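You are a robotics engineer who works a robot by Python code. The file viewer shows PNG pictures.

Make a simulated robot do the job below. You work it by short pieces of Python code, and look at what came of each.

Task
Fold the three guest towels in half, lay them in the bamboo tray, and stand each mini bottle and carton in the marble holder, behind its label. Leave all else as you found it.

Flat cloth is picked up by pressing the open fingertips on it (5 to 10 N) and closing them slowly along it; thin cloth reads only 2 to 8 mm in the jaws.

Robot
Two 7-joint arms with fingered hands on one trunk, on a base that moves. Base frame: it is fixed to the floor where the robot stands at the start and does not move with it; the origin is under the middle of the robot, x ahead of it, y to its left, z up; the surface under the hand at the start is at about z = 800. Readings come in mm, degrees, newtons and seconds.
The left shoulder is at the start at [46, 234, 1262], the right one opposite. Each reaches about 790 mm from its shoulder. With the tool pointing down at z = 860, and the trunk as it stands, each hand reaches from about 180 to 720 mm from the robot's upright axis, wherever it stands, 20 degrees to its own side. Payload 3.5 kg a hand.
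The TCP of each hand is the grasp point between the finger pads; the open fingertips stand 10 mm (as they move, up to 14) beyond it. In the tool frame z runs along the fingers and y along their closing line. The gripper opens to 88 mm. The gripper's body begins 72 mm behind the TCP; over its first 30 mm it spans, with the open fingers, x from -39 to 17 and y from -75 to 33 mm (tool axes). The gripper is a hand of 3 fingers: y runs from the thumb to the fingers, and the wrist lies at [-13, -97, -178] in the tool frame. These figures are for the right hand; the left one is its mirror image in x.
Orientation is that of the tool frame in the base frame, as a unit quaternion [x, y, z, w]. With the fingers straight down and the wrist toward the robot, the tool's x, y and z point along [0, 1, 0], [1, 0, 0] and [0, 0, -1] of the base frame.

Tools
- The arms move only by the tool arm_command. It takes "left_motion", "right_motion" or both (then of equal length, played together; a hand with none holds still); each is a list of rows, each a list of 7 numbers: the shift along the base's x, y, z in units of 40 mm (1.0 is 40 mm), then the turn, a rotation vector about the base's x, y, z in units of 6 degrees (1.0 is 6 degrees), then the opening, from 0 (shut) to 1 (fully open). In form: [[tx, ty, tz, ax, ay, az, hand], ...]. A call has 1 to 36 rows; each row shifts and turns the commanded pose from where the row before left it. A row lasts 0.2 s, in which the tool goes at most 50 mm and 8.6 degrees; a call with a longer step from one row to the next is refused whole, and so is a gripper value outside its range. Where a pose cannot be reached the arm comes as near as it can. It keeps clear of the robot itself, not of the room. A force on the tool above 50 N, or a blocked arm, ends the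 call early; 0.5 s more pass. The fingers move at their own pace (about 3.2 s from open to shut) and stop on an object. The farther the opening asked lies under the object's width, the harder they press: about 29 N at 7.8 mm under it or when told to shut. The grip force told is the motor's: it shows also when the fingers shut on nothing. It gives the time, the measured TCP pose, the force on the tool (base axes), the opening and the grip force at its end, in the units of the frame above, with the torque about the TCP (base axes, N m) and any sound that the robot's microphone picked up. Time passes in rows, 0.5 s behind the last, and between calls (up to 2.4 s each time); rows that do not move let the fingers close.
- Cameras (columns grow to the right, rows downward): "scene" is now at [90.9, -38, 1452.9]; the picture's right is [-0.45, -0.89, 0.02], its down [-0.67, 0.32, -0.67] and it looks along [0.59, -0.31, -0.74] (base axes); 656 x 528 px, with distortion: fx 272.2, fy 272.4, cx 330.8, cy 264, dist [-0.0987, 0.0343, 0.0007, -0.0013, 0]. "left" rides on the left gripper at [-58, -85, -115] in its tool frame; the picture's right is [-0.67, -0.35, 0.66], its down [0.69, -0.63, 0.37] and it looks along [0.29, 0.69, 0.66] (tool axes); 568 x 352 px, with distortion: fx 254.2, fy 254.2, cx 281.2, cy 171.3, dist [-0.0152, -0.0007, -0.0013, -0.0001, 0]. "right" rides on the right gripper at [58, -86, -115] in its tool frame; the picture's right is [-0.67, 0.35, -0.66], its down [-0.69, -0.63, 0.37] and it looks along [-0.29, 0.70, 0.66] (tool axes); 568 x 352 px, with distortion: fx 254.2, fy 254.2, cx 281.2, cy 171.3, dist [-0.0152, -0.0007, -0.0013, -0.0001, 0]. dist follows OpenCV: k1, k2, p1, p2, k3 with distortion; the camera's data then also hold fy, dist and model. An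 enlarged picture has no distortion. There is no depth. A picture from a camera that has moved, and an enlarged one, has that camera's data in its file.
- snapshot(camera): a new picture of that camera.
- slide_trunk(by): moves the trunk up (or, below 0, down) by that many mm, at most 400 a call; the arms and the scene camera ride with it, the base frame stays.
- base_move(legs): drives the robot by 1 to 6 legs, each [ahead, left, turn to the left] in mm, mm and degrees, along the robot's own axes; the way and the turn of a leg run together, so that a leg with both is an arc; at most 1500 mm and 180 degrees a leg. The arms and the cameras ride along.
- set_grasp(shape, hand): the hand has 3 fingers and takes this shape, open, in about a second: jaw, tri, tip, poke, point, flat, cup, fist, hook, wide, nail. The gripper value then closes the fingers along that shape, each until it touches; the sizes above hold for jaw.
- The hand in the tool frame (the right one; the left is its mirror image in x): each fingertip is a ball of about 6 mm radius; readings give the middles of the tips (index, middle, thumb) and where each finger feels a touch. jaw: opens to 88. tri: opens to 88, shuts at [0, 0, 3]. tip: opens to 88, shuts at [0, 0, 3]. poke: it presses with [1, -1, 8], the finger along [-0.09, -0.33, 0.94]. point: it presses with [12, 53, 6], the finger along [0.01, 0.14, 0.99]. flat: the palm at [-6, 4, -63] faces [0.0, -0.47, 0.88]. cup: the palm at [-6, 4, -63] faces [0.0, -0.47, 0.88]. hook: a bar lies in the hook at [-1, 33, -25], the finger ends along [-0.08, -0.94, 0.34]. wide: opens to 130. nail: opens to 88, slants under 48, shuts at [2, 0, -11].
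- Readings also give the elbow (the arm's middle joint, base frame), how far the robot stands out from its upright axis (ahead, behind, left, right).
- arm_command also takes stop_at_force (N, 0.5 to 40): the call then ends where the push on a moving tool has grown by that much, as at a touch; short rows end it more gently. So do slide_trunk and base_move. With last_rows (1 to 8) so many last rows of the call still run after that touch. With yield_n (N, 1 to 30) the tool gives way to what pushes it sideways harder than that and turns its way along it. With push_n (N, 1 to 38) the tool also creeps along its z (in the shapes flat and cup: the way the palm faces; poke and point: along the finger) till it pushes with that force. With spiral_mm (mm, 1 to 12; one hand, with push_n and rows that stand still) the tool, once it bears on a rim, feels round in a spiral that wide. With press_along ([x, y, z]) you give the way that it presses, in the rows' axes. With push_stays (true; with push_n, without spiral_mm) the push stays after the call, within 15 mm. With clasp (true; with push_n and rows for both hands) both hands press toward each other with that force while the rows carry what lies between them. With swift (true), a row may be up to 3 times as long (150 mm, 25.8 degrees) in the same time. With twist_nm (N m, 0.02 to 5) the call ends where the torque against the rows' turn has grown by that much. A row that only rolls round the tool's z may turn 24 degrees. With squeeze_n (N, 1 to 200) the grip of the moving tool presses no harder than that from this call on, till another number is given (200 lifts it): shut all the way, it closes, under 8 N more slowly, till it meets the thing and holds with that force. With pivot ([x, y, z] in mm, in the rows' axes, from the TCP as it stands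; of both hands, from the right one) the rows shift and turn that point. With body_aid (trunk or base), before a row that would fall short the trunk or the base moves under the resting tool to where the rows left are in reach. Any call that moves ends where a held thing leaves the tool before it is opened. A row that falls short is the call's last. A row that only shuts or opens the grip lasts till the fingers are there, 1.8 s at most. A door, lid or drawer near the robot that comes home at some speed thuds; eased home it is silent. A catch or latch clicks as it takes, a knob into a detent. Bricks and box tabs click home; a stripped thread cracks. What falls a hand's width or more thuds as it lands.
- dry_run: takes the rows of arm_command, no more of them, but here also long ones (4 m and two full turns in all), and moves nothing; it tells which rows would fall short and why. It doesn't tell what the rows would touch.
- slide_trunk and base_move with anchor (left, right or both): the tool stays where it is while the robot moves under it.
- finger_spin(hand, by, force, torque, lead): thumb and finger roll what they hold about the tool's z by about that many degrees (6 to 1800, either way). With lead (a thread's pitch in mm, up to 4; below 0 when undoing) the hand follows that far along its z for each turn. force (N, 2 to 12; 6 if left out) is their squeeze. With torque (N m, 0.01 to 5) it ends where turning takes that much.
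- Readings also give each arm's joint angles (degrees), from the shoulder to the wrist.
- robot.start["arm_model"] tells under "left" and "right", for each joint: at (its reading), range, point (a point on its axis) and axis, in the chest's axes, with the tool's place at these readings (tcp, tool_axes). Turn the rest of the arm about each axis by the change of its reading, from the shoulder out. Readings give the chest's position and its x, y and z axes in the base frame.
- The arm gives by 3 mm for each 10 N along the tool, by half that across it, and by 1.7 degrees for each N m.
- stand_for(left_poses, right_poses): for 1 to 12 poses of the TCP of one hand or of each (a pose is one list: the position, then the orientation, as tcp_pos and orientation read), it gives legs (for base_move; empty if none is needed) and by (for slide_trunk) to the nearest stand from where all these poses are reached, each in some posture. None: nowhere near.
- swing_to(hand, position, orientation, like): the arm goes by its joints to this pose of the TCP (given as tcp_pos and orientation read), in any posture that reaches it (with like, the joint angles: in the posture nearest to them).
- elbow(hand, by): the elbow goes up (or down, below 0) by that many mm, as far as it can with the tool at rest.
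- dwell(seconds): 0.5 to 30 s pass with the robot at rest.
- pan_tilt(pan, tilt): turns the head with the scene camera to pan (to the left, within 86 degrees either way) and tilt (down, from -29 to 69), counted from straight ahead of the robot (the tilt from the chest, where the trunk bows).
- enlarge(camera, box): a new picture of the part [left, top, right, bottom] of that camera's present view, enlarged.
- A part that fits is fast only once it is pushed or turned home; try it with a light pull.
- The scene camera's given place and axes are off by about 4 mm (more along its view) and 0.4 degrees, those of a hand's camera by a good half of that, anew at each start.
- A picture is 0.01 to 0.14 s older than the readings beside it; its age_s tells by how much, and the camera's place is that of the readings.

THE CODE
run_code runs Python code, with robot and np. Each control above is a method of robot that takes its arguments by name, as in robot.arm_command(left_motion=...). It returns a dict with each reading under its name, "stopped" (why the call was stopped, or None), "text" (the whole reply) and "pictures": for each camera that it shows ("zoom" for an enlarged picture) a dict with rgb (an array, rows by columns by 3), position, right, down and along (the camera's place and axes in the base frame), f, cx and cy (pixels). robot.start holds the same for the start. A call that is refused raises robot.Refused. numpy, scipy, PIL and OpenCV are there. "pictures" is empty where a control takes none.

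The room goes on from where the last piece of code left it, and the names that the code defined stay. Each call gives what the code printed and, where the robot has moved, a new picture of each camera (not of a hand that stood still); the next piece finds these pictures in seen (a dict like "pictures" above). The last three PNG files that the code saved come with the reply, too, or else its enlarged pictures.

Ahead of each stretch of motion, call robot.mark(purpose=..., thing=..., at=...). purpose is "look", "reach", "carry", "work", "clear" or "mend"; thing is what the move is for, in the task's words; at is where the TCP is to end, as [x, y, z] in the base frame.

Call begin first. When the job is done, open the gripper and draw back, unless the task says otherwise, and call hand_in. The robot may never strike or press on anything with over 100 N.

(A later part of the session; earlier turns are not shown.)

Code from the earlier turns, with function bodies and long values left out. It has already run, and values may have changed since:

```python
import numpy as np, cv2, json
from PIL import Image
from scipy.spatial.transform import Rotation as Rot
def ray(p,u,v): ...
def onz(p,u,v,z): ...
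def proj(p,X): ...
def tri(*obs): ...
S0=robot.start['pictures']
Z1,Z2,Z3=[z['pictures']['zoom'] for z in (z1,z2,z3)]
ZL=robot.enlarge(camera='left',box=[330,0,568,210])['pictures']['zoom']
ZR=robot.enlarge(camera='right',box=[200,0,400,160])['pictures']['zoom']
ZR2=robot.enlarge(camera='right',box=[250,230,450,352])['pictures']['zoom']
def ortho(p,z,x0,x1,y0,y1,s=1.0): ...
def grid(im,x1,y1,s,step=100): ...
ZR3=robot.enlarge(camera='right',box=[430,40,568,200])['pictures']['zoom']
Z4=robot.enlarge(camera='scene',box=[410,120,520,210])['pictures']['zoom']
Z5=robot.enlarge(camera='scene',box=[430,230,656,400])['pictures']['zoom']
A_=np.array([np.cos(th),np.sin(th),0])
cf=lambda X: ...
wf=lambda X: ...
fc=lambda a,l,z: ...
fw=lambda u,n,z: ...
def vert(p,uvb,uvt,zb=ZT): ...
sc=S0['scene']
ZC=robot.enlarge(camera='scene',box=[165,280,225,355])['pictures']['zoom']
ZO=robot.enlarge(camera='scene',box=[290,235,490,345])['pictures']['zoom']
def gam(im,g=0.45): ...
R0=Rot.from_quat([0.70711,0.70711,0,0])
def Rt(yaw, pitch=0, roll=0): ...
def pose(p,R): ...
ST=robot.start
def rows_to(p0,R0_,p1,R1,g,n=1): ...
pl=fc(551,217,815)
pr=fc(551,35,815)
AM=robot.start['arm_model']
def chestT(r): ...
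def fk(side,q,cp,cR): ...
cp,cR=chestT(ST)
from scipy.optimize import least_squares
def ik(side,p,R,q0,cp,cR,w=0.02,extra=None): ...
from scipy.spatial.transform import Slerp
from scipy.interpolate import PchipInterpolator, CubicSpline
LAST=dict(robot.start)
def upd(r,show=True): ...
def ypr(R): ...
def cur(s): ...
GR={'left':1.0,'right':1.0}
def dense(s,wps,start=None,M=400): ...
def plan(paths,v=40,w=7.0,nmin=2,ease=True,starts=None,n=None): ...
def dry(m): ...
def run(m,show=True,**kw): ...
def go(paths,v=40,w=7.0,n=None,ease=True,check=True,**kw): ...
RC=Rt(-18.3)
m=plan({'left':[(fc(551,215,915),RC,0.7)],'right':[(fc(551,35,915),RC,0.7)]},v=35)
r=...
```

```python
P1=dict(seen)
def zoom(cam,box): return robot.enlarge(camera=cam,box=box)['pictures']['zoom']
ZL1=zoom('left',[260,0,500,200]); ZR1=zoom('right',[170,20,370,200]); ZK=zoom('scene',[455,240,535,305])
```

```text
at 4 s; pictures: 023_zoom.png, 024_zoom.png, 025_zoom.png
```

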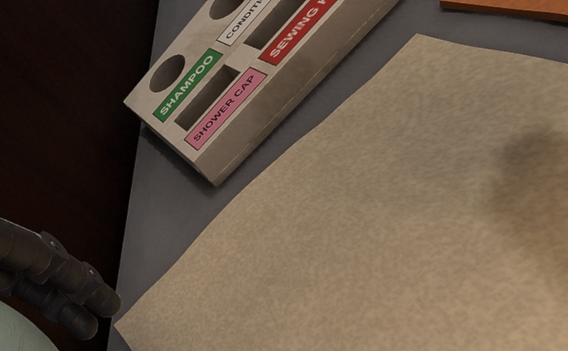

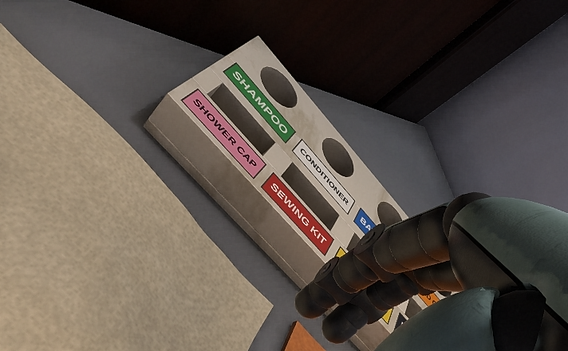

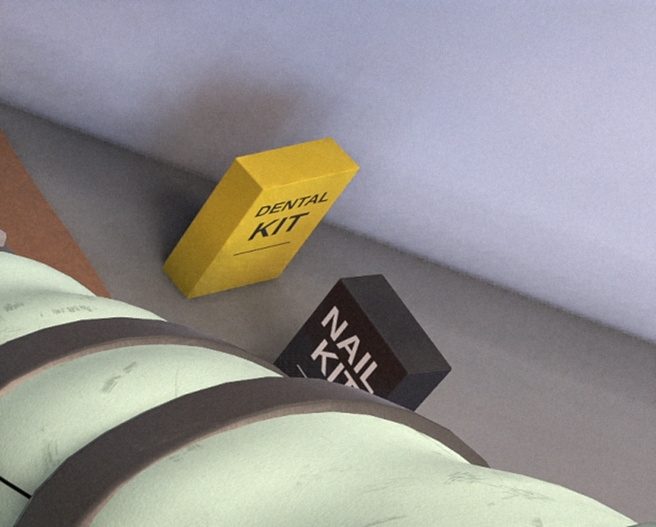

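```python
def tag(p,c): p['cam']=c; return p
for c in ('scene','left','right'): tag(S0[c],c); tag(P1[c],c)
for p in (Z1,Z2,Z3,Z4,Z5,ZC,ZO,ZK): tag(p,'scene')
for p in (ZL,ZL1): tag(p,'left')
for p in (ZR,ZR1,ZR2,ZR3): tag(p,'right')
def zoom(cam,box): return tag(robot.enlarge(camera=cam,box=box)['pictures']['zoom'],cam)
CAL={c:np.zeros(6) for c in ('scene','left','right')}
def cor(p,cal=None):
    c=(cal or CAL)[p['cam']]
    B=np.array([p['right'],p['down'],p['along']],float).T
    U,_,Vt=np.linalg.svd(B);B=U@Vt
    q=dict(p);q['position']=np.array(p['position'])+B@c[:3]
    B2=B@Rot.from_rotvec(np.radians(c[3:])).as_matrix()
    q['right'],q['down'],q['along']=B2.T
    return q
OBS={
'creamBR':[(Z1,242,375),(ZL,354,306),(ZR,97,70),(ZL1,417,34),(ZR1,273,305)],
'creamBL':[(Z3,346,142),(S0['left'],324,233),(ZL1,114,325)],
'orangeBL':[(Z1,265,368),(ZL,372,293),(ZR,115,87),(ZR1,297,320)],
'orangeBR':[(Z1,538,348),(ZR,257,328)],
'hBL':[(Z1,93,244),(ZL,179,241),(ZL1,124,101),(ZR1,257,36)],
'hBR':[(Z1,376,225),(ZL,421,100),(ZR,288,169)],
'hFR':[(Z1,394,314),(ZL,513,185),(ZR,223,182)],
'hFL':[(Z1,88,339),(ZL,208,322),(ZL1,193,163),(ZR1,167,94)],
'hFLb':[(ZL1,216,186),(ZR1,144,125),(Z1,91,361),(ZL,218,332)],
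'hole1':[(Z1,131,259.5),(ZL,210,241.5),(ZL1,167,73),(ZR1,279,87)],
'hole2':[(Z1,202.5,254),(ZL,262.5,211.5),(ZR1,338,157),(ZR,189,27)],
'hole3':[(Z1,272,249),(ZL,322.5,178),(ZR,224,83.5)],
'hole4':[(Z1,341,243.5),(ZL,393,139),(ZR,258,140.5)],
'shelfFL':[(Z4,91,357),(ZR3,408,72)],
'shelfFLb':[(Z4,80,390),(ZR3,363,95)],
'yelTFL':[(ZK,261,188),(ZR2,371,278)],
'yelTFR':[(ZK,359,168),(ZR2,417,335)],
'yelTBL':[(ZK,236,156),(ZR2,378,248)],
'yelBFL':[(ZK,189,298),(ZR2,268,273)],
'blueTop':[(ZC,269,102),(P1['left'],246,319)],
}
def bundle(OBS,extra=None,verbose=True):
    names=list(OBS);X0=np.array([tri(*[(cor(p),u,v) for p,u,v in OBS[n]])[0] for n in names])
    cams=['scene','left','right'];sig={'scene':np.array([3,3,5,.3,.3,.3]),'left':np.array([2,2,3,.2,.2,.2]),'right':np.array([2,2,3,.2,.2,.2])}
    def f(x):
        cal={c:x[6*i:6*i+6] for i,c in enumerate(cams)};X=x[18:].reshape(-1,3);e=[cal[c]/sig[c] for c in cams];cache={}
        for n,P in zip(names,X):
            for p,u,v in OBS[n]:
                if id(p) not in cache: cache[id(p)]=cor(p,cal)
                q=cache[id(p)];d=np.linalg.norm(P-q['position'])
                s=np.hypot(1.0,0.6*p['f']/d)
                e.append((proj(q,P)-[u,v])/s)
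        if extra: e.append(np.array(extra(dict(zip(names,X)))))
        return np.concatenate(e)
    s=least_squares(f,np.concatenate([np.concatenate([CAL[c] for c in cams]),X0.ravel()]),loss='soft_l1')
    for i,c in enumerate(cams): CAL[c]=s.x[6*i:6*i+6]
    X=dict(zip(names,s.x[18:].reshape(-1,3)))
    if verbose:
        for c in cams: print(c,np.round(CAL[c],2).tolist())
        for n in names: print(n,X[n],cf(X[n]),[round(float(np.linalg.norm(proj(cor(p),X[n])-[u,v])),1) for p,u,v in OBS[n]])
    return X
def ex1(X):
    hs=[X[k][2] for k in ('hBL','hBR','hFR','hFL','hole1','hole2','hole3','hole4')]
    cs=[X[k][2] for k in ('creamBR','creamBL','orangeBL','orangeBR')]
    return list((np.array(hs)-np.mean(hs))/0.5)+list((np.array(cs)-np.mean(cs))/0.7)+[(X['hFLb'][2]-X['yelBFL'][2])/0.5,(np.mean(cs)-X['hFLb'][2]-3)/1.5]
XB=bundle(OBS,ex1)
zc=np.mean([XB[k][2] for k in ('creamBR','creamBL','orangeBL','orangeBR')])
for nm,uv in dict(BL=(346,142),BR=(584,125),FR=(592,340),FL=(296,373),Bm=(465,127),Fm=(450,349),Lm=(327,250),Rm=(594,225)).items():
    X=onz(cor(Z3),*uv,zc);print('cream',nm,X,cf(X))
```

```text
scene [-1.71, 0.11, -4.74, -0.19, -0.17, -0.2]
left [-0.04, 0.18, 4.14, 0.03, -0.11, 0.01]
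right [2.05, 0.88, 0.97, -0.1, -0.03, -0.04]
creamBR [ 642.6 -200.2  806.7] [673.   11.7 806.7] [0.8, 1.1, 1.6, 0.4, 0.9]
creamBL [724.7  35.3 807.2] [677.  261.1 807.2] [0.1, 1.1, 0.3]
orangeBL [ 641.5 -220.3  807.3] [678.2  -7.8 807.3] [1.1, 0.9, 2.0, 0.7]
orangeBR [ 558.2 -455.2  807.4] [ 672.9 -256.9  807.4] [1.3, 1.5]
hBL [ 831.  -124.3  835.8] [828.  143.  835.8] [1.4, 0.4, 0.5, 1.2]
hBR [ 745.9 -382.1  835.8] [ 828.2 -128.5  835.8] [1.2, 0.5, 0.2]
hFR [ 629.2 -343.2  835.9] [ 705.1 -128.3  835.9] [1.3, 0.4, 1.0]
hFL [713.7 -85.6 835.7] [704.4 142.8 835.7] [1.1, 1.4, 1.2, 0.4]
hFLb [714.3 -85.3 805.4] [705.  143.3 805.4] [1.0, 0.6, 2.1, 1.2]
hole1 [ 796.  -151.1  835.9] [803.2 106.5 835.9] [0.7, 0.4, 0.8, 0.2]
hole2 [ 775.3 -213.7  835.8] [803.2  40.5 835.8] [0.5, 0.4, 0.2, 0.9]
hole3 [ 755.1 -276.3  835.8] [803.7 -25.2 835.8] [0.3, 0.2, 0.3]
hole4 [ 734.3 -339.5  835.8] [803.8 -91.8 835.8] [0.4, 0.1, 0.2]
shelfFL [ 486.5 -482.7 1132. ] [ 613.4 -305.5 1132. ] [0.4, 0.3]
shelfFLb [ 487.7 -483.6 1115.3] [ 614.9 -306.  1115.3] [0.2, 0.1]
yelTFL [ 353.2 -712.7  870.2] [ 559.2 -565.8  870.2] [1.2, 1.1]
yelTFR [ 342.2 -751.3  875.3] [ 560.8 -605.9  875.3] [0.1, 0.1]
yelTBL [ 369.7 -715.   872. ] [ 575.5 -562.7  872. ] [0.1, 0.1]
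yelBFL [ 350.6 -709.   805.4] [ 555.5 -563.   805.4] [0.5, 0.5]
blueTop [596.5 112.2 891.6] [531.1 293.8 891.6] [0.2, 0.2]
cream BL [724.8  35.4 807.2] [677.1 261.2 807.2]
cream BR [ 641.5 -198.7  807.2] [671.4  12.7 807.2]
cream FR [ 405.5 -114.2  807.2] [420.9  18.9 807.2]
cream FL [484.8 120.4 807.2] [422.5 266.6 807.2]
cream Bm [692.7 -82.6 807.2] [683.6 139.1 807.2]
cream Fm [450.5  -1.1 807.2] [428.  140.4 807.2]
cream Lm [597.5  76.2 807.2] [543.4 260.  807.2]
cream Rm [ 516.6 -160.5  807.2] [540.9   9.9 807.2]
at 4 s; pictures: none, as the robot has not moved
```

```python
ZT=804.7
def orthoF(p,z,F,a0,a1,l0,l1,s=2.0,step=50):
    p=cor(p)
    aa=np.arange(a1,a0,-1/s); ll=np.arange(l1,l0,-1/s)
    Aa,Ll=np.meshgrid(aa,ll,indexing='ij')
    o=F(0,0,z);ea=F(1,0,z)-o;el=F(0,1,z)-o
    P=o+Aa.reshape(-1,1)*ea+Ll.reshape(-1,1)*el
    uv=proj(p,P).reshape(Aa.shape+(2,)).astype(np.float32)
    dep=((P-p['position'])@p['along']).reshape(Aa.shape);rr=np.linalg.norm(P-p['position'],axis=1).reshape(Aa.shape)
    uv[dep<0.35*rr]=-10
    im=cv2.remap(p['rgb'],uv[...,0],uv[...,1],cv2.INTER_CUBIC)
    if step:
        ov=im.copy();h,w=im.shape[:2]
        for x in np.arange(np.floor(a1/step)*step,a0,-step):
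            r=int(round((a1-x)*s));cv2.line(ov,(0,r),(w,r),(0,255,255),1);cv2.putText(im,'%d'%x,(2,r-2),0,0.4,(255,255,0),1);cv2.putText(ov,'%d'%x,(2,r-2),0,0.4,(255,255,0),1)
        for y in np.arange(np.floor(l1/step)*step,l0,-step):
            c=int(round((l1-y)*s));cv2.line(ov,(c,0),(c,h),(0,255,255),1);cv2.putText(im,'%d'%y,(c+2,12),0,0.4,(255,255,0),1);cv2.putText(ov,'%d'%y,(c+2,12),0,0.4,(255,255,0),1)
        im=cv2.addWeighted(im,0.6,ov,0.4,0)
    return im
def save(im,n): Image.fromarray(im).save(n)
save(orthoF(Z3,807.5,fc,390,720,-30,340,2.2),'a.png')
save(orthoF(ZO,807.5,fc,390,760,-570,20,2.0),'b.png')
```

```text
at 4 s; pictures: a.png, b.png
```

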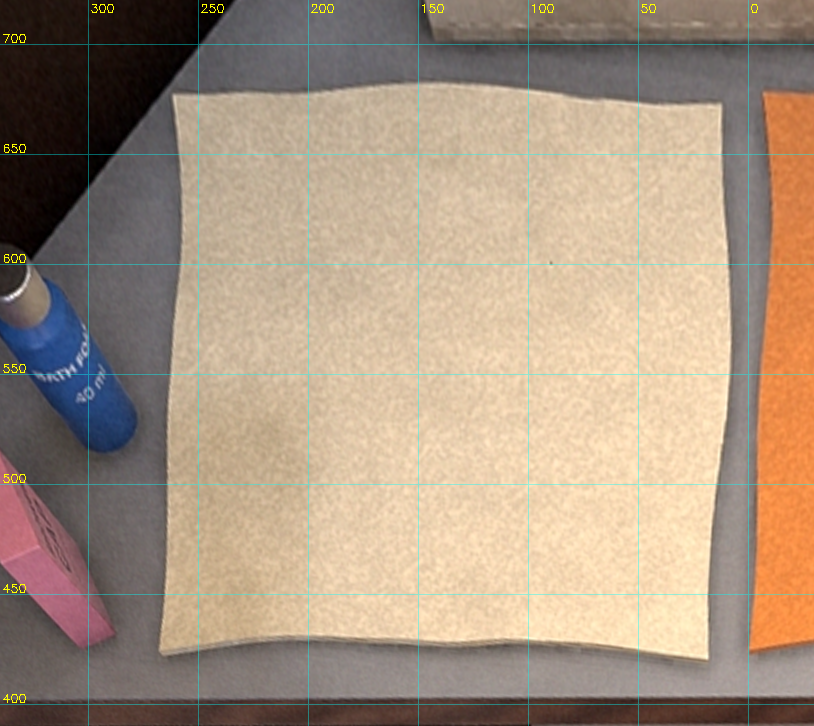

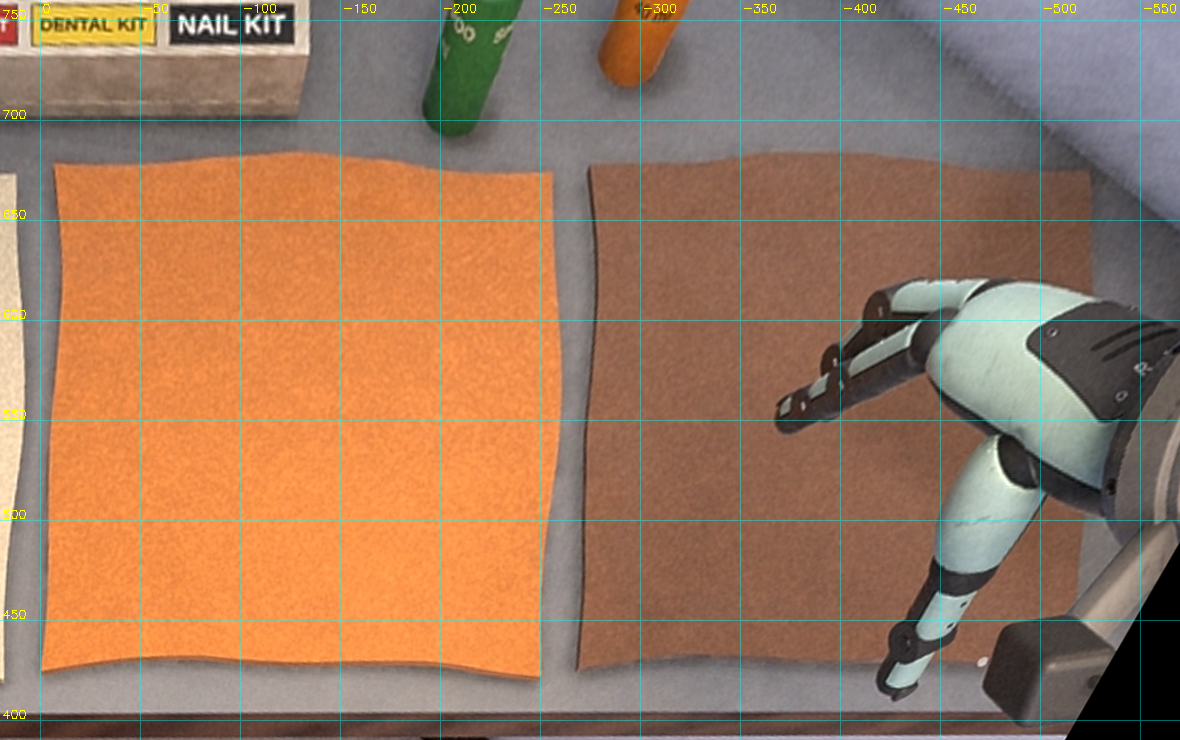

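```python
robot.mark(purpose='reach',thing='cream guest towel',at=list(map(float,fc(552,227,816))))
r=go({'left':[(fc(552,227,821),RC,0.7)],'right':[(fc(549,45,821),RC,0.7)]},v=25)
def pinch_rows(g0=0.7,still=5,step=0.045):
    gs=[g0]*still+list(np.clip(np.arange(g0-step,-step,-step),0,1))+[0,0]
    return [[0,0,0,0,0,0,float(g)] for g in gs]
pr_=pinch_rows()
r=run({'left_motion':pr_,'right_motion':pr_},push_n=7)
print(r['text'])
```

```text
t 5.6 stopped: None
  left [594.3, 42.1, 820.9] ypr [-18.6  -0.1   0.1] F [0.2, 0.2, 0.7] gap 62.2 grip 0.0 elbow [310.0, 263.0, 1110.0] q [63.3, 20.1, -76.5, 54.7, 54.4, -45.6, 59.1]
  right [534.7, -129.0, 820.8] ypr [-18.4  -0.    0.2] F [-0.8, 2.2, -1.3] gap 63.6 grip 0.1 elbow [247.0, -322.0, 1042.0] q [43.1, 25.9, -54.8, 80.3, 37.2, -88.3, 103.5]
    left joints allow a turn about the tool's z of : [10.0, -60.0]
    right joints allow a turn about the tool's z of : [80.0, -60.0]
t 14.6 stopped: None
  left [595.4, 41.5, 812.8] ypr [-18.6   0.2  -0.1] F [3.7, 0.9, 7.9] gap 7.1 grip 29.1 elbow [308.0, 257.0, 1105.0] q [62.8, 18.7, -76.5, 52.0, 53.7, -43.7, 57.9]
  right [537.1, -128.7, 811.7] ypr [-18.    0.4   0.3] F [2.4, 3.3, 7.7] gap 9.9 grip 29.3 elbow [247.0, -319.0, 1041.0] q [43.0, 25.3, -55.4, 78.1, 35.3, -85.2, 102.5]
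    left_mean force : [1.86, 0.41, 6.14]
    right_mean force : [0.01, 1.03, 5.91]
    left joints allow a turn about the tool's z of : [10.0, -50.0]
    right joints allow a turn about the tool's z of : [70.0, -60.0]
t: 14.6
left_tcp_pos: [595.4, 41.5, 812.8]
left_orientation: [0.812, 0.584, 0.0, 0.002]
left_wrist_force: [3.7, 0.9, 7.9]
left_mean force: [1.86, 0.41, 6.14]
left_ft_torque: [-0.22, 0.01, 0.0]
left_finger_gap: 7.1
left_grip_force: 29.1
left_shape: jaw
left_fingertips: [[-6.4, 10.7, 2.8], [7.9, 10.3, 2.6], [-0.8, -4.2, -0.6]]
left_joint angles: [62.8, 18.7, -76.5, 52.0, 53.7, -43.7, 57.9]
left_elbow: [308.0, 257.0, 1105.0]
right_tcp_pos: [537.1, -128.7, 811.7]
right_orientation: [0.809, 0.588, 0.004, 0.001]
right_wrist_force: [2.4, 3.3, 7.7]
right_mean force: [0.01, 1.03, 5.91]
right_ft_torque: [-0.53, -0.69, -0.05]
right_finger_gap: 9.9
right_grip_force: 29.3
right_shape: jaw
right_fingertips: [[3.6, 11.4, 2.7], [-9.3, 11.2, 2.4], [0.9, -4.2, 1.0]]
right_joint angles: [43.0, 25.3, -55.4, 78.1, 35.3, -85.2, 102.5]
right_elbow: [247.0, -319.0, 1041.0]
left joints allow a turn about the tool's z of: [10.0, -50.0]
right joints allow a turn about the tool's z of: [70.0, -60.0]
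trunk travel left (down, up): [-317.0, 137.0]
robot x, y, heading: [2.0, -1.2, 0.2]
stands out: [640.0, 230.0, 320.0, 390.0]
chest position: [-13.3, 0.0, 1245.7]
chest axes: [[0.9986, 0.0001, -0.0521], [-0.0001, 1.0, 0.0], [0.0521, 0.0, 0.9986]]
head pan, tilt: [-26.5, 45.5]
at 15 s; pictures: scene, right, left
```

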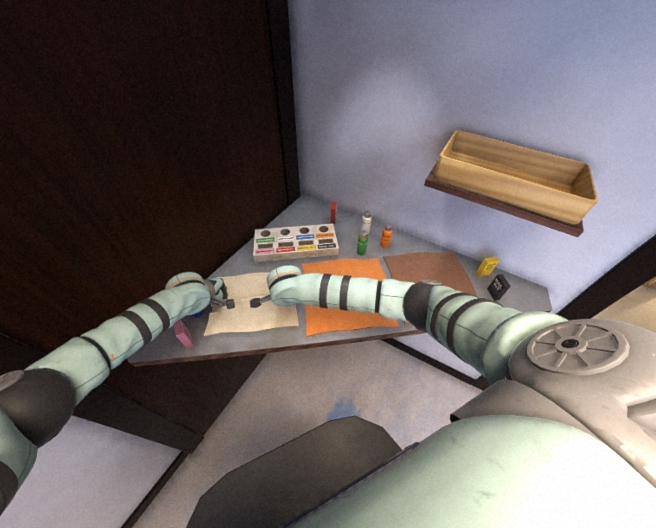

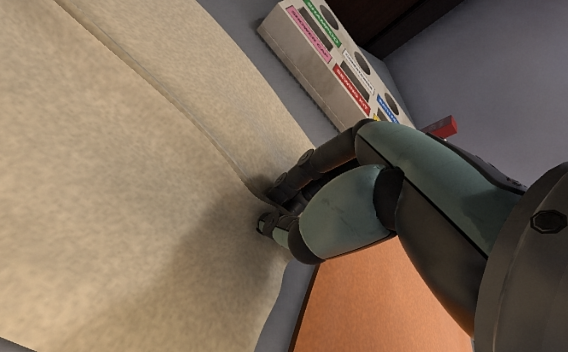

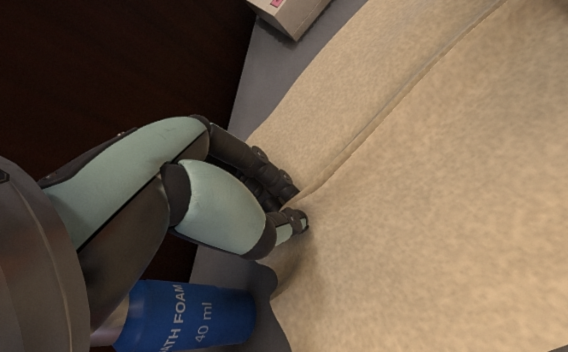

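```python
Za=zoom('scene',[180,245,320,360])
save(orthoF(Za,807.5,fc,390,720,-30,340,2.0),'a.png')
robot.mark(purpose='work',thing='cream guest towel (fold in half)',at=list(map(float,fc(540,227,975))))
r=go({'left':[(fc(552,227,900),RC,0),(fc(530,227,975),RC,0)],'right':[(fc(550,45,900),RC,0),(fc(530,45,975),RC,0)]},v=16)
Zb=zoom('scene',[160,220,330,360]); save(Zb['rgb'],'b.png')
```

```text
t 17.6 stopped: None
  left [574.0, 49.8, 971.7] ypr [-18.6  -0.1  -0.1] F [-0.9, -1.6, 0.4] gap 1.4 grip 29.1 elbow [324.1, 329.0, 1183.0] q [72.2, 36.1, -71.0, 84.2, 67.8, -69.1, 71.4]
  right [515.7, -124.2, 970.5] ypr [-18.6  -0.1  -0.2] F [-1.1, 3.1, -1.7] gap 7.1 grip 28.5 elbow [263.0, -333.0, 1065.0] q [46.5, 28.3, -41.1, 102.3, 59.6, -124.0, 112.3]
    left joints allow a turn about the tool's z of : [90.0, -100.0]
    right joints allow a turn about the tool's z of : [30.0, -220.0]
at 18 s; pictures: scene, right, left, a.png, b.png
```

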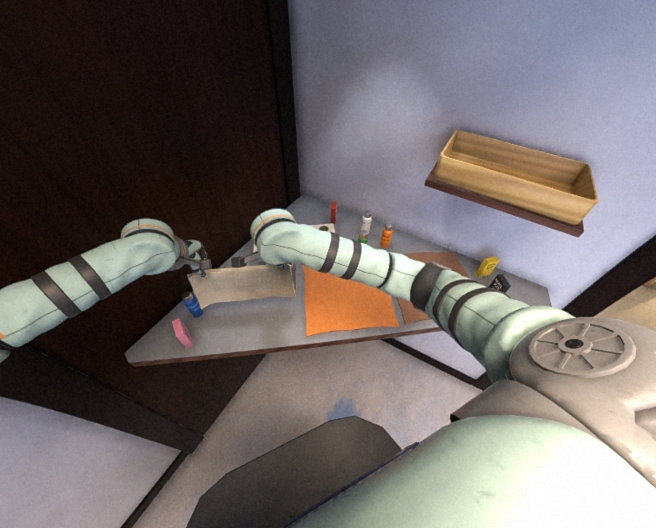

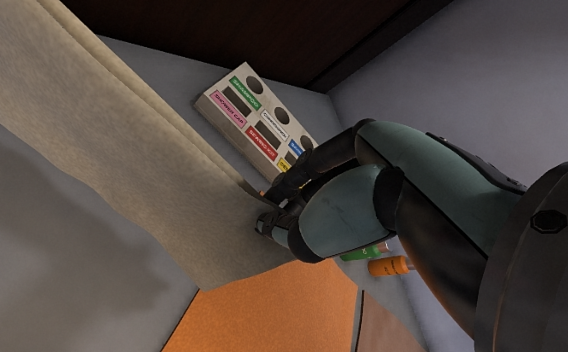

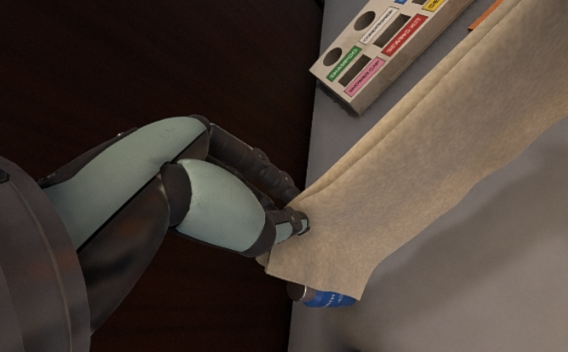

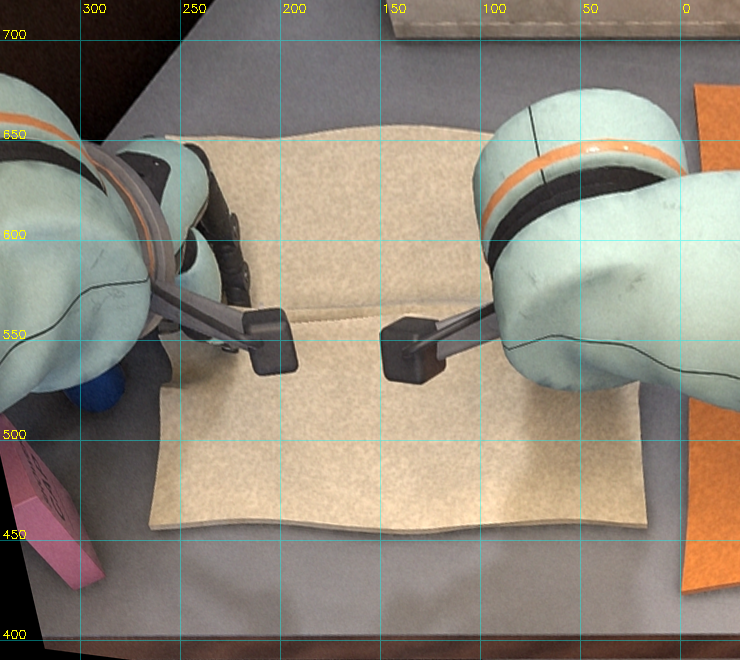

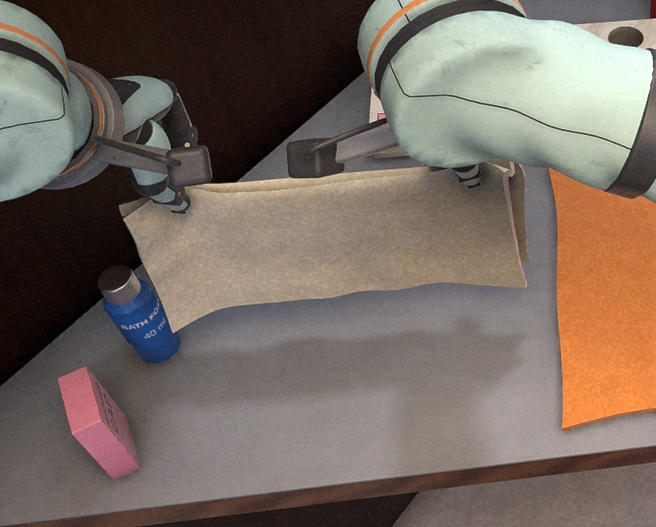

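```python
def fresh():
    global SE
    SE={c:tag(dict(p),c) for c,p in seen.items() if c in CAL}; return SE
def T(*obs): return tri(*[(cor(p),u,v) for p,u,v in obs])
fresh()
X,e=T((Zb,526,287),(SE['right'],200,289));print('near R',cf(X),e)
X,e=T((Zb,174,331),(SE['left'],360,300));print('near L',cf(X),e)
X,e=T((Zb,124,218),(SE['left'],267,274));print('top L',cf(X),e)
for z in (850,860,870): print(cf(onz(cor(Zb),529,260,z)))
print('shelf',wf(XB['shelfFL']),wf(onz(cor(Z2),538,403,1132)))
print('tray bottom',[wf(onz(cor(Z2),*uv,1132)) for uv in [(71,260),(520,385),(200,298),(400,354)]])
for zt in (1188,1192,1196):
    print(zt,[wf(onz(cor(Z2),*uv,zt)) for uv in [(91,187),(142,107),(559,197),(588,312),(300,241),(350,152)]])
print('wall',[wf(onz(cor(p),*uv,ZT)) for p,uv in [(Z1,(656,262)),(ZK,(0,103)),(ZK,(656,342)),(Z1,(265,118)),(Z3,(49,396))]])
ZTa=zoom('scene',[425,120,520,200]);ZTb=zoom('scene',[520,140,610,240])
```

```text
near R [507.   17.1 865.6] [1.1, 1.1]
near L [500.3 257.9 866.4] [0.0, 0.0]
top L [507.7 251.1 980.2] [0.5, 0.5]
[543.3  13.4 850. ]
[535.9  13.1 860. ]
[528.5  12.8 870. ]
shelf [-487.2  190.  1132. ] [-820.  188. 1132.]
tray bottom [array([-503.7,  180.8, 1132. ]), array([-810.6,  172. , 1132. ]), array([-603.2,  181. , 1132. ]), array([-738.2,  177.3, 1132. ])]
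1188 [array([-499.2,  173.4, 1188. ]), array([-496.9,   -4.8, 1188. ]), array([-809.2,   -9.7, 1188. ]), array([-811.5,  167.5, 1188. ]), array([-644.9,  172.8, 1188. ]), array([-664.7,   -7.2, 1188. ])]
1192 [array([-500.3,  182.5, 1192. ]), array([-498.1,    6.9, 1192. ]), array([-805.6,    2.1, 1192. ]), array([-807.9,  176.6, 1192. ]), array([-643.8,  181.9, 1192. ]), array([-663.4,    4.6, 1192. ])]
1196 [array([-501.4,  191.6, 1196. ]), array([-499.2,   18.7, 1196. ]), array([-802.1,   13.9, 1196. ]), array([-804.4,  185.8, 1196. ]), array([-642.8,  191. , 1196. ]), array([-662. ,   16.3, 1196. ])]
wall [array([-465.9,   -1.1,  804.7]), array([-629. ,   -0.7,  804.7]), array([-898.3,   -4.2,  804.7]), array([  7.1,   1.6, 804.7]), array([  0.4, 811.8, 804.7])]
at 19 s; pictures: 035_zoom.png, 036_zoom.png
```

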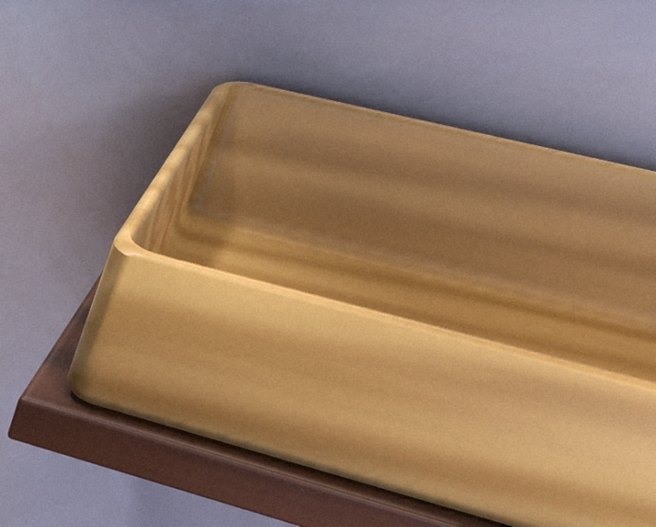

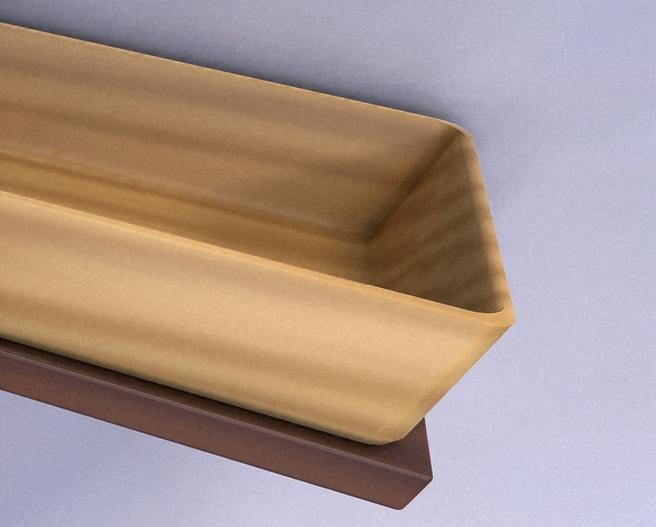

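```python
def base(): return LAST['robot x, y, heading']
def to_here(stand,p,R):
    x,y,h,dz=stand;bx,by,bh=base()
    Q=Rot.from_euler('z',bh-h,degrees=True)
    return Q.apply(np.array(p)-[x,y,dz])+[bx,by,0],Q*R
def long_rows(s,wps,g=None):
    p,R=cur(s);rows=[]
    for w in wps:
        rows+=rows_to(p,R,w[0],w[1],GR[s] if g is None else g);p,R=np.array(w[0]),w[1]
    return rows
def emu(stand,paths):
    m={s+'_motion':long_rows(s,[to_here(stand,w[0],w[1]) for w in wp]) for s,wp in paths.items()}
    t=robot.dry_run(**m)['text']
    return '\n'.join(l for l in t.split('\n') if 'fingertips' not in l)
YT=-56.7+1.0
def tray_pair(n,z,pit=0,uc=-654):
    return [(fw(uc+sg*91,n+sg*1.6,z),Rt(YT,pit)) for sg in (1,-1)]
def both(pairs): return {'left':[p[0] for p in pairs],'right':[p[1] for p in pairs]}
for stand in [(25,-270,-32,0),(25,-270,-32,60),(25,-270,-32,130),(10,-290,-42,0),(10,-290,-42,60),(10,-290,-42,130)]:
    for pit in (0,15):
        print(stand,pit,emu(stand,both([tray_pair(260,1310,pit),tray_pair(160,1305,pit),tray_pair(130,1240,pit/2),tray_pair(65,1158,0),tray_pair(60,1230,0)]))[:400])
```

```text
(25, -270, -32, 0) 0 every row is in reach
(25, -270, -32, 0) 15 every row is in reach
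(25, -270, -32, 60) 0 every row is in reach
(25, -270, -32, 60) 15 every row is in reach
(25, -270, -32, 130) 0 every row is in reach
(25, -270, -32, 130) 15 right hand would fall short: row 1 (row 1: joint 4, 7 at its end (1 is at the shoulder); short by 45.0 mm and 3.0 degrees; another posture of the arm reaches the last pose; with body_aid the robot looks for a place from which the rows are in reach)
(10, -290, -42, 0) 0 every row is in reach
(10, -290, -42, 0) 15 every row is in reach
(10, -290, -42, 60) 0 every row is in reach
(10, -290, -42, 60) 15 every row is in reach
(10, -290, -42, 130) 0 every row is in reach
(10, -290, -42, 130) 15 every row is in reach
at 19 s; pictures: scene
```

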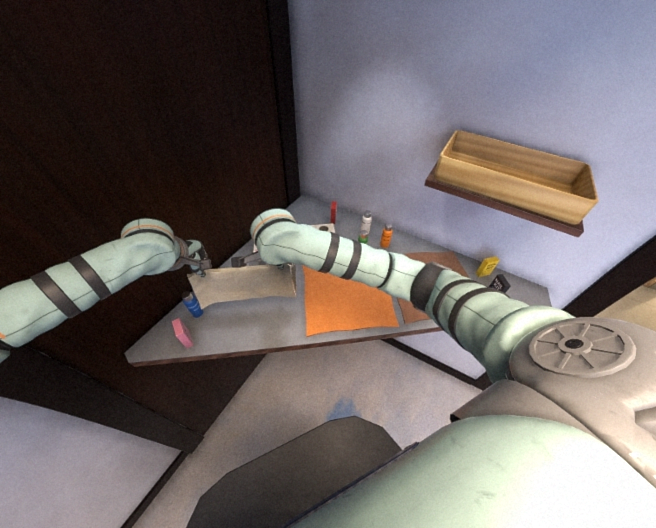

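```python
def towel_pair(lc,z,a=552,da=0): return [(fc(a+2+da,lc+91,z),RC),(fc(a-2+da,lc-91,z),RC)]
for stand in [(25,-270,-32,0),(20,-270,-30,0),(15,-280,-35,0)]:
    seq=[tray_pair(260,1310),tray_pair(65,1158),tray_pair(100,1240),tray_pair(300,1240),towel_pair(-130,900),towel_pair(-130,812),towel_pair(-130,960),tray_pair(300,1250),tray_pair(200,1310),tray_pair(65,1165),tray_pair(300,1240),towel_pair(-398,900,da=-70),towel_pair(-398,812),towel_pair(-398,950,da=-90),tray_pair(330,1100),tray_pair(280,1310),tray_pair(65,1170)]
    print(stand,emu(stand,both(seq[:8]))[:600]);print(emu(stand,both(seq[8:]))[:600])
```

```text
(25, -270, -32, 0) every row is in reach
right hand would fall short: row 4, 7, 8 (row 4: joint 3, 4 at its end (1 is at the shoulder); short by 248.0 mm and 25.0 degrees; another posture of the arm reaches the last pose; with body_aid the robot looks for a place from which the rows are in reach)
(20, -270, -30, 0) every row is in reach
right hand would fall short: row 4, 7, 8, 9 (row 4: joint 4, 7 at its end (1 is at the shoulder); short by 305.0 mm and 32.0 degrees; another posture of the arm reaches the last pose; with body_aid the robot looks for a place from which the rows are in reach)
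(15, -280, -35, 0) every row is in reach
right hand would fall short: row 7, 8 (row 7: joint 4, 7 at its end (1 is at the shoulder); short by 77.0 mm and 14.0 degrees; another posture of the arm reaches the last pose; with body_aid the robot looks for a place from which the rows are in reach)
at 19 s; pictures: scene
```

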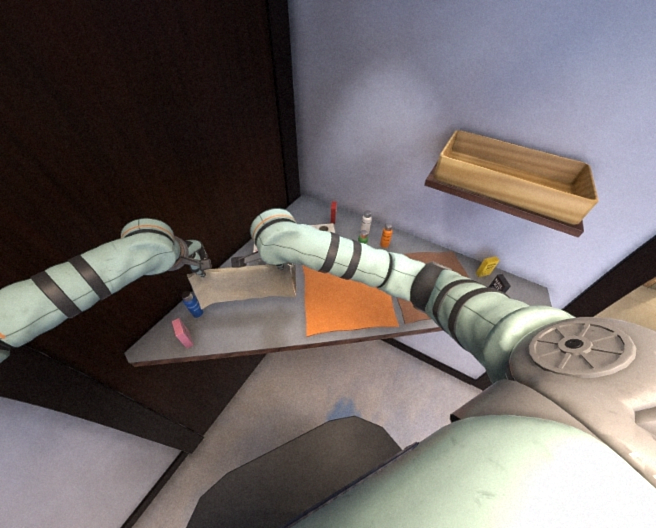

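```python
def wrist(s,p,R): return np.array(p)+R.apply([-13 if s=='right' else 13,-97,-178])
def sh(s,stand):
    x,y,h,dz=stand;return Rot.from_euler('z',h,degrees=True).apply([44,234 if s=='left' else -234,0])+[x,y,1262+dz]
for s in ('left','right'): print(s,np.linalg.norm(wrist(s,*cur(s))-sh(s,(2,-1,0,0))),LAST[s+'_joint angles'][3])
seqs=[tray_pair(255,1310),tray_pair(255,1100),tray_pair(60,1158),tray_pair(130,1300),towel_pair(-130,812),towel_pair(-398,812),towel_pair(-398,950,da=-80)]
res=[]
for x in range(-100,140,20):
  for y in range(-420,-80,20):
    if 402-np.array([x,y,0])@A_<285: continue
    for h in range(-55,-15,3):
        st=(x,y,h,0)
        d=[np.linalg.norm(wrist(s,*p[i])-sh(s,st)) for p in seqs for i,s in enumerate(('left','right'))]
        res.append((min(min(d)-200,600-max(d)),st,round(min(d)),round(max(d))))
res.sort(reverse=True)
for r_ in res[:10]: print(r_)
```

```text
left 475.54843936778695 84.2
right 411.91041634937665 102.3
(np.float64(76.43050518398309), (60, -180, -49, 0), 291, 524)
(np.float64(70.79274996505137), (60, -180, -52, 0), 303, 529)
(np.float64(69.99852517357624), (40, -220, -43, 0), 270, 524)
(np.float64(69.59501367771895), (40, -200, -46, 0), 289, 530)
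(np.float64(68.09650862325248), (40, -220, -46, 0), 282, 532)
(np.float64(65.8528304277852), (40, -240, -46, 0), 277, 534)
(np.float64(64.96807851598317), (40, -240, -43, 0), 265, 526)
(np.float64(64.8404143459203), (20, -240, -40, 0), 273, 535)
(np.float64(64.31001193737904), (60, -180, -46, 0), 278, 536)
(np.float64(62.90420596477122), (40, -200, -43, 0), 276, 537)
at 19 s; pictures: none, as the robot has not moved
```

```python
stand=(40,-215,-45,0)
seq=[tray_pair(255,1310),tray_pair(150,1300),tray_pair(65,1158),tray_pair(100,1240),tray_pair(250,1230),towel_pair(-130,900),towel_pair(-130,812),towel_pair(-130,960),tray_pair(260,1250),tray_pair(200,1310),tray_pair(65,1165),tray_pair(250,1230),tray_pair(260,1050),towel_pair(-398,900,da=-50),towel_pair(-398,812),towel_pair(-398,950,da=-80),tray_pair(255,1100),tray_pair(255,1310),tray_pair(65,1170)]
print(emu(stand,both(seq[:11]))[:600]);print(emu(stand,both(seq[10:]))[:600])
for p in tray_pair(255,1310): print(to_here(stand,*p)[0],ypr(to_here(stand,*p)[1]))
```

```text
left hand would fall short: row 9 (row 9: joint 4 at its end (1 is at the shoulder); short by 362.0 mm and 33.0 degrees; another posture of the arm reaches the last pose; with body_aid the robot looks for a place from which the rows are in reach)
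left hand would fall short: row 7, 8, 9 (row 7: the arm would meet the robot's body; short by 56.0 mm and 13.0 degrees; another posture of the arm reaches the last pose; with body_aid the robot looks for a place from which the rows are in reach)
[ 426.2   66.  1310. ] [-10.5  -0.    0. ]
[ 393. -113. 1310.] [-10.5  -0.    0. ]
at 19 s; pictures: scene
```

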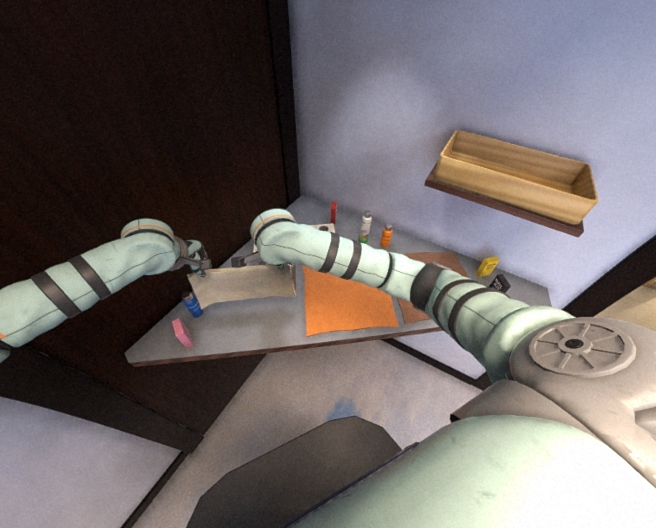

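```python
for stand in [(40,-215,-45,60),(40,-215,-45,100),(35,-235,-40,60),(35,-235,-40,100),(30,-250,-37,60),(30,-250,-37,100),(30,-250,-37,130)]:
    d=[np.linalg.norm(wrist(s,*p[i])-sh(s,stand)) for p in seqs for i,s in enumerate(('left','right'))]
    print(stand,round(min(d)),round(max(d)))
    print('  ',emu(stand,both(seq[:11]))[:160]);print('  ',emu(stand,both(seq[10:]))[:160])
```

```text
(40, -215, -45, 60) 282 562
   every row is in reach
   every row is in reach
(40, -215, -45, 100) 291 586
   right hand would fall short: row 7 (row 7: the arm would meet the robot's body; short by 12.0 mm and 0.0 degrees; another posture of the arm reaches the last po
   every row is in reach
(35, -235, -40, 60) 262 555
   every row is in reach
   every row is in reach
(35, -235, -40, 100) 272 580
   every row is in reach
   every row is in reach
(30, -250, -37, 60) 253 554
   every row is in reach
   every row is in reach
(30, -250, -37, 100) 263 579
   every row is in reach
   every row is in reach
(30, -250, -37, 130) 267 599
   right hand would fall short: row 7 (row 7: the arm would meet the robot's body; short by 25.0 mm and 0.0 degrees; another posture of the arm reaches the last po
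   every row is in reach
at 19 s; pictures: scene
```

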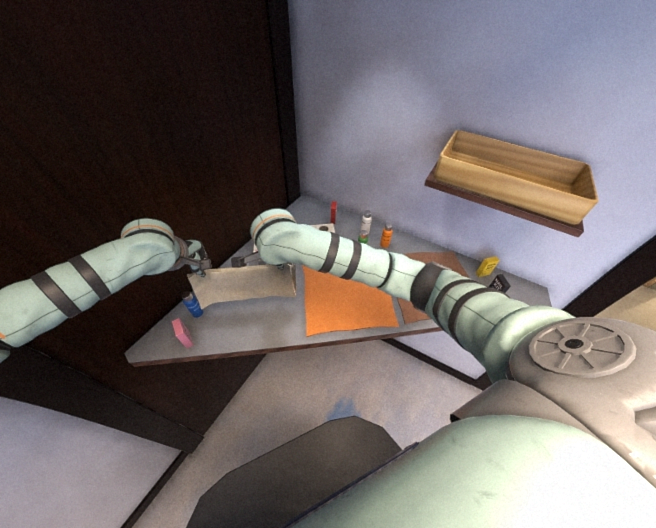

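```python
robot.mark(purpose='carry',thing='cream guest towel to the bamboo tray',at=list(map(float,tray_pair(65,1158)[0][0])))
r=upd(robot.slide_trunk(by=80));print(r['chest position'],r['chest axes'],r['trunk travel left (down, up)'])
STAND=(32,-238,-40,0)
tp=[to_here(STAND,*p) for p in tray_pair(235,1312)]
print([t[0] for t in tp])
r=go({'left':[(tp[0][0],tp[0][1],0)],'right':[(tp[1][0],tp[1][1],0)]},v=30)
```

```text
t 20.8 stopped: None
  left [574.0, 50.0, 1050.8] ypr [-18.6  -0.2  -0.1] F [-1.0, -0.7, -0.6] gap 1.4 grip 28.7 elbow [300.0, 311.0, 1218.0] q [61.1, 28.8, -55.5, 79.2, 63.5, -76.9, 62.3]
  right [515.5, -124.2, 1049.5] ypr [-18.4  -0.6  -0. ] F [-1.3, 3.6, -0.7] gap 7.1 grip 28.8 elbow [202.0, -228.0, 1084.0] q [33.0, 2.8, -15.8, 97.7, 30.8, -122.3, 81.0]
[-25.5, 0.2, 1327.0] [[0.9999, 0.0, -0.0109], [0.0, 1.0, -0.0003], [0.0109, 0.0003, 0.9999]] [-397.0, 57.0]
[array([ 440.9,   45.8, 1312. ]), array([ 392.2, -129.6, 1312. ])]
t 25.5 stopped: None
  left [440.6, 45.7, 1313.1] ypr [-15.5   0.1   0.2] F [0.4, 0.9, 0.8] gap 1.4 grip 28.7 elbow [308.0, 351.0, 1392.0] q [89.2, 46.1, -51.3, 111.4, 108.9, -115.7, 103.0]
  right [392.4, -129.2, 1312.7] ypr [-15.5   0.2  -0.1] F [-2.2, 0.6, -2.5] gap 7.1 grip 28.5 elbow [252.0, -399.0, 1474.0] q [105.9, 62.8, -70.5, 125.8, 123.4, -120.6, 140.9]
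    left joints allow a turn about the tool's z of : [110.0, -90.0]
    right joints allow a turn about the tool's z of : [60.0, -130.0]
at 26 s; pictures: scene, right, left
```

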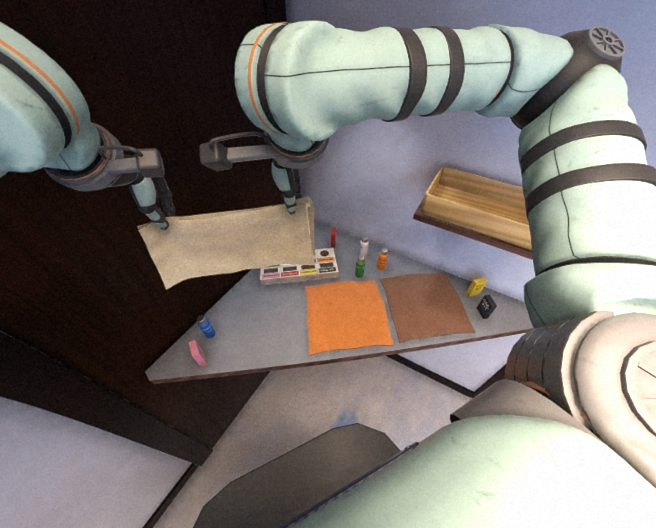

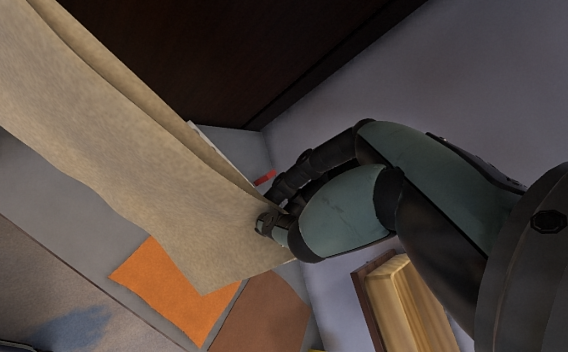

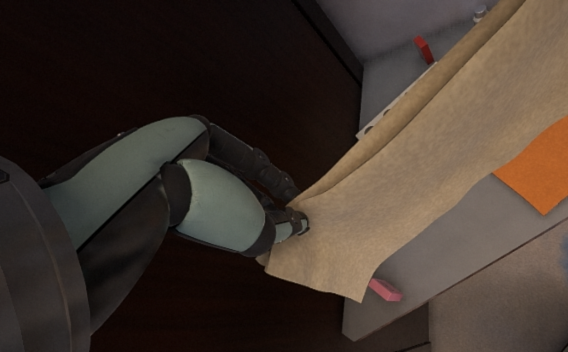

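```python
fresh();P2=dict(SE)
for a,b in [((383,427),(385,433)),((355,417),(358,424)),((230,470),(233,475)),((200,497),(204,501))]:
    print(T((S0['scene'],*a),(SE['scene'],*b)))
ZB2=zoom('scene',[295,255,505,365]);save(orthoF(ZB2,807.5,fc,390,760,-720,20,1.6),'b.png')
ZK2=zoom('scene',[450,265,520,330])
```

```text
(array([ 134. , -204. ,  823.3]), [9.2, 9.2])
(array([ 144.2, -116. , 1056.4]), [7.3, 7.3])
(array([ 141.6,   42.9, 1158.4]), [9.5, 9.5])
(array([160.7, 130.5, 981. ]), [12.1, 12.1])
at 27 s; pictures: b.png
```

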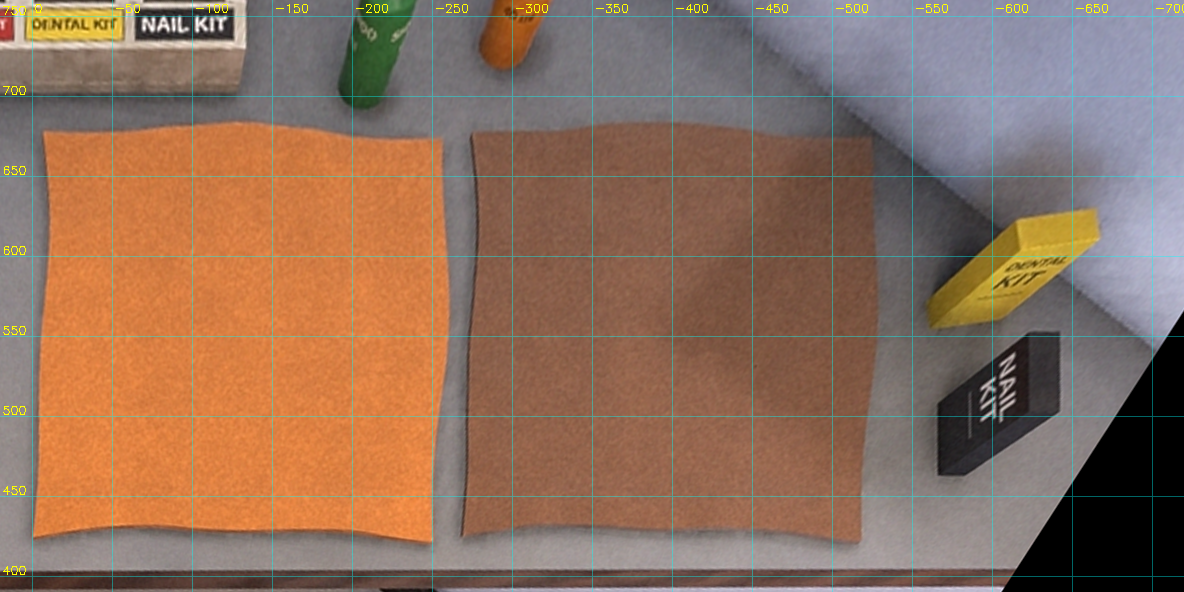

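```python
def leg_to(x,y,h,twist=True):
    bx,by,bh=base();d=Rot.from_euler('z',-bh,degrees=True).apply([x-bx,y-by,0]);t=h-bh
    if twist and abs(t)>1e-3:
        d=Rot.from_euler('z',-t/2,degrees=True).apply(d)*np.radians(t/2)/np.sin(np.radians(t/2))
    return [float(d[0]),float(d[1]),float(t)]
lg=leg_to(-52,-167,-40);print(lg)
r=upd(robot.base_move(legs=[lg]));print(base())
if not r['stopped']:
    lg=leg_to(32,-238,base()[2]);print(lg)
    r=upd(robot.base_move(legs=[lg]));print(base(),r['stands out'])
```

```text
[5.777140863145942, -177.9070024183014, -40.2]
t 29.3 stopped: None
  left [310.9, -416.6, 1313.0] ypr [-55.9   0.1   0.1] F [-0.3, -0.2, 0.2] gap 0.3 grip 29.3 elbow [407.0, -100.0, 1392.0] q [89.2, 46.1, -51.3, 111.4, 108.8, -115.7, 103.1]
  right [160.3, -518.4, 1313.0] ypr [-55.8   0.2  -0.2] F [1.7, 1.3, -1.8] gap 7.1 grip 29.1 elbow [-122.0, -634.0, 1474.0] q [105.9, 62.9, -70.4, 125.9, 123.4, -120.6, 140.8]
[-54.5, -166.7, -40.8]
[112.06896137837144, 2.5471347771738806, 0.0]
t 31.5 stopped: None
  left [398.4, -488.3, 1312.7] ypr [-55.8   0.1   0.2] F [-0.6, 0.0, -0.5] gap 0.3 grip 29.0 elbow [494.0, -169.0, 1392.0] q [89.3, 46.2, -51.3, 111.5, 108.9, -115.7, 103.2]
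  right [248.2, -590.3, 1312.5] ypr [-55.7   0.1  -0.1] F [0.5, 3.0, -1.7] gap 7.1 grip 28.7 elbow [-34.0, -704.0, 1474.0] q [106.0, 62.9, -70.5, 126.0, 123.5, -120.6, 140.9]
[34.1, -237.6, -40.1] [480.0, 260.0, 420.0, 460.0]
at 32 s; pictures: scene, right, left
```

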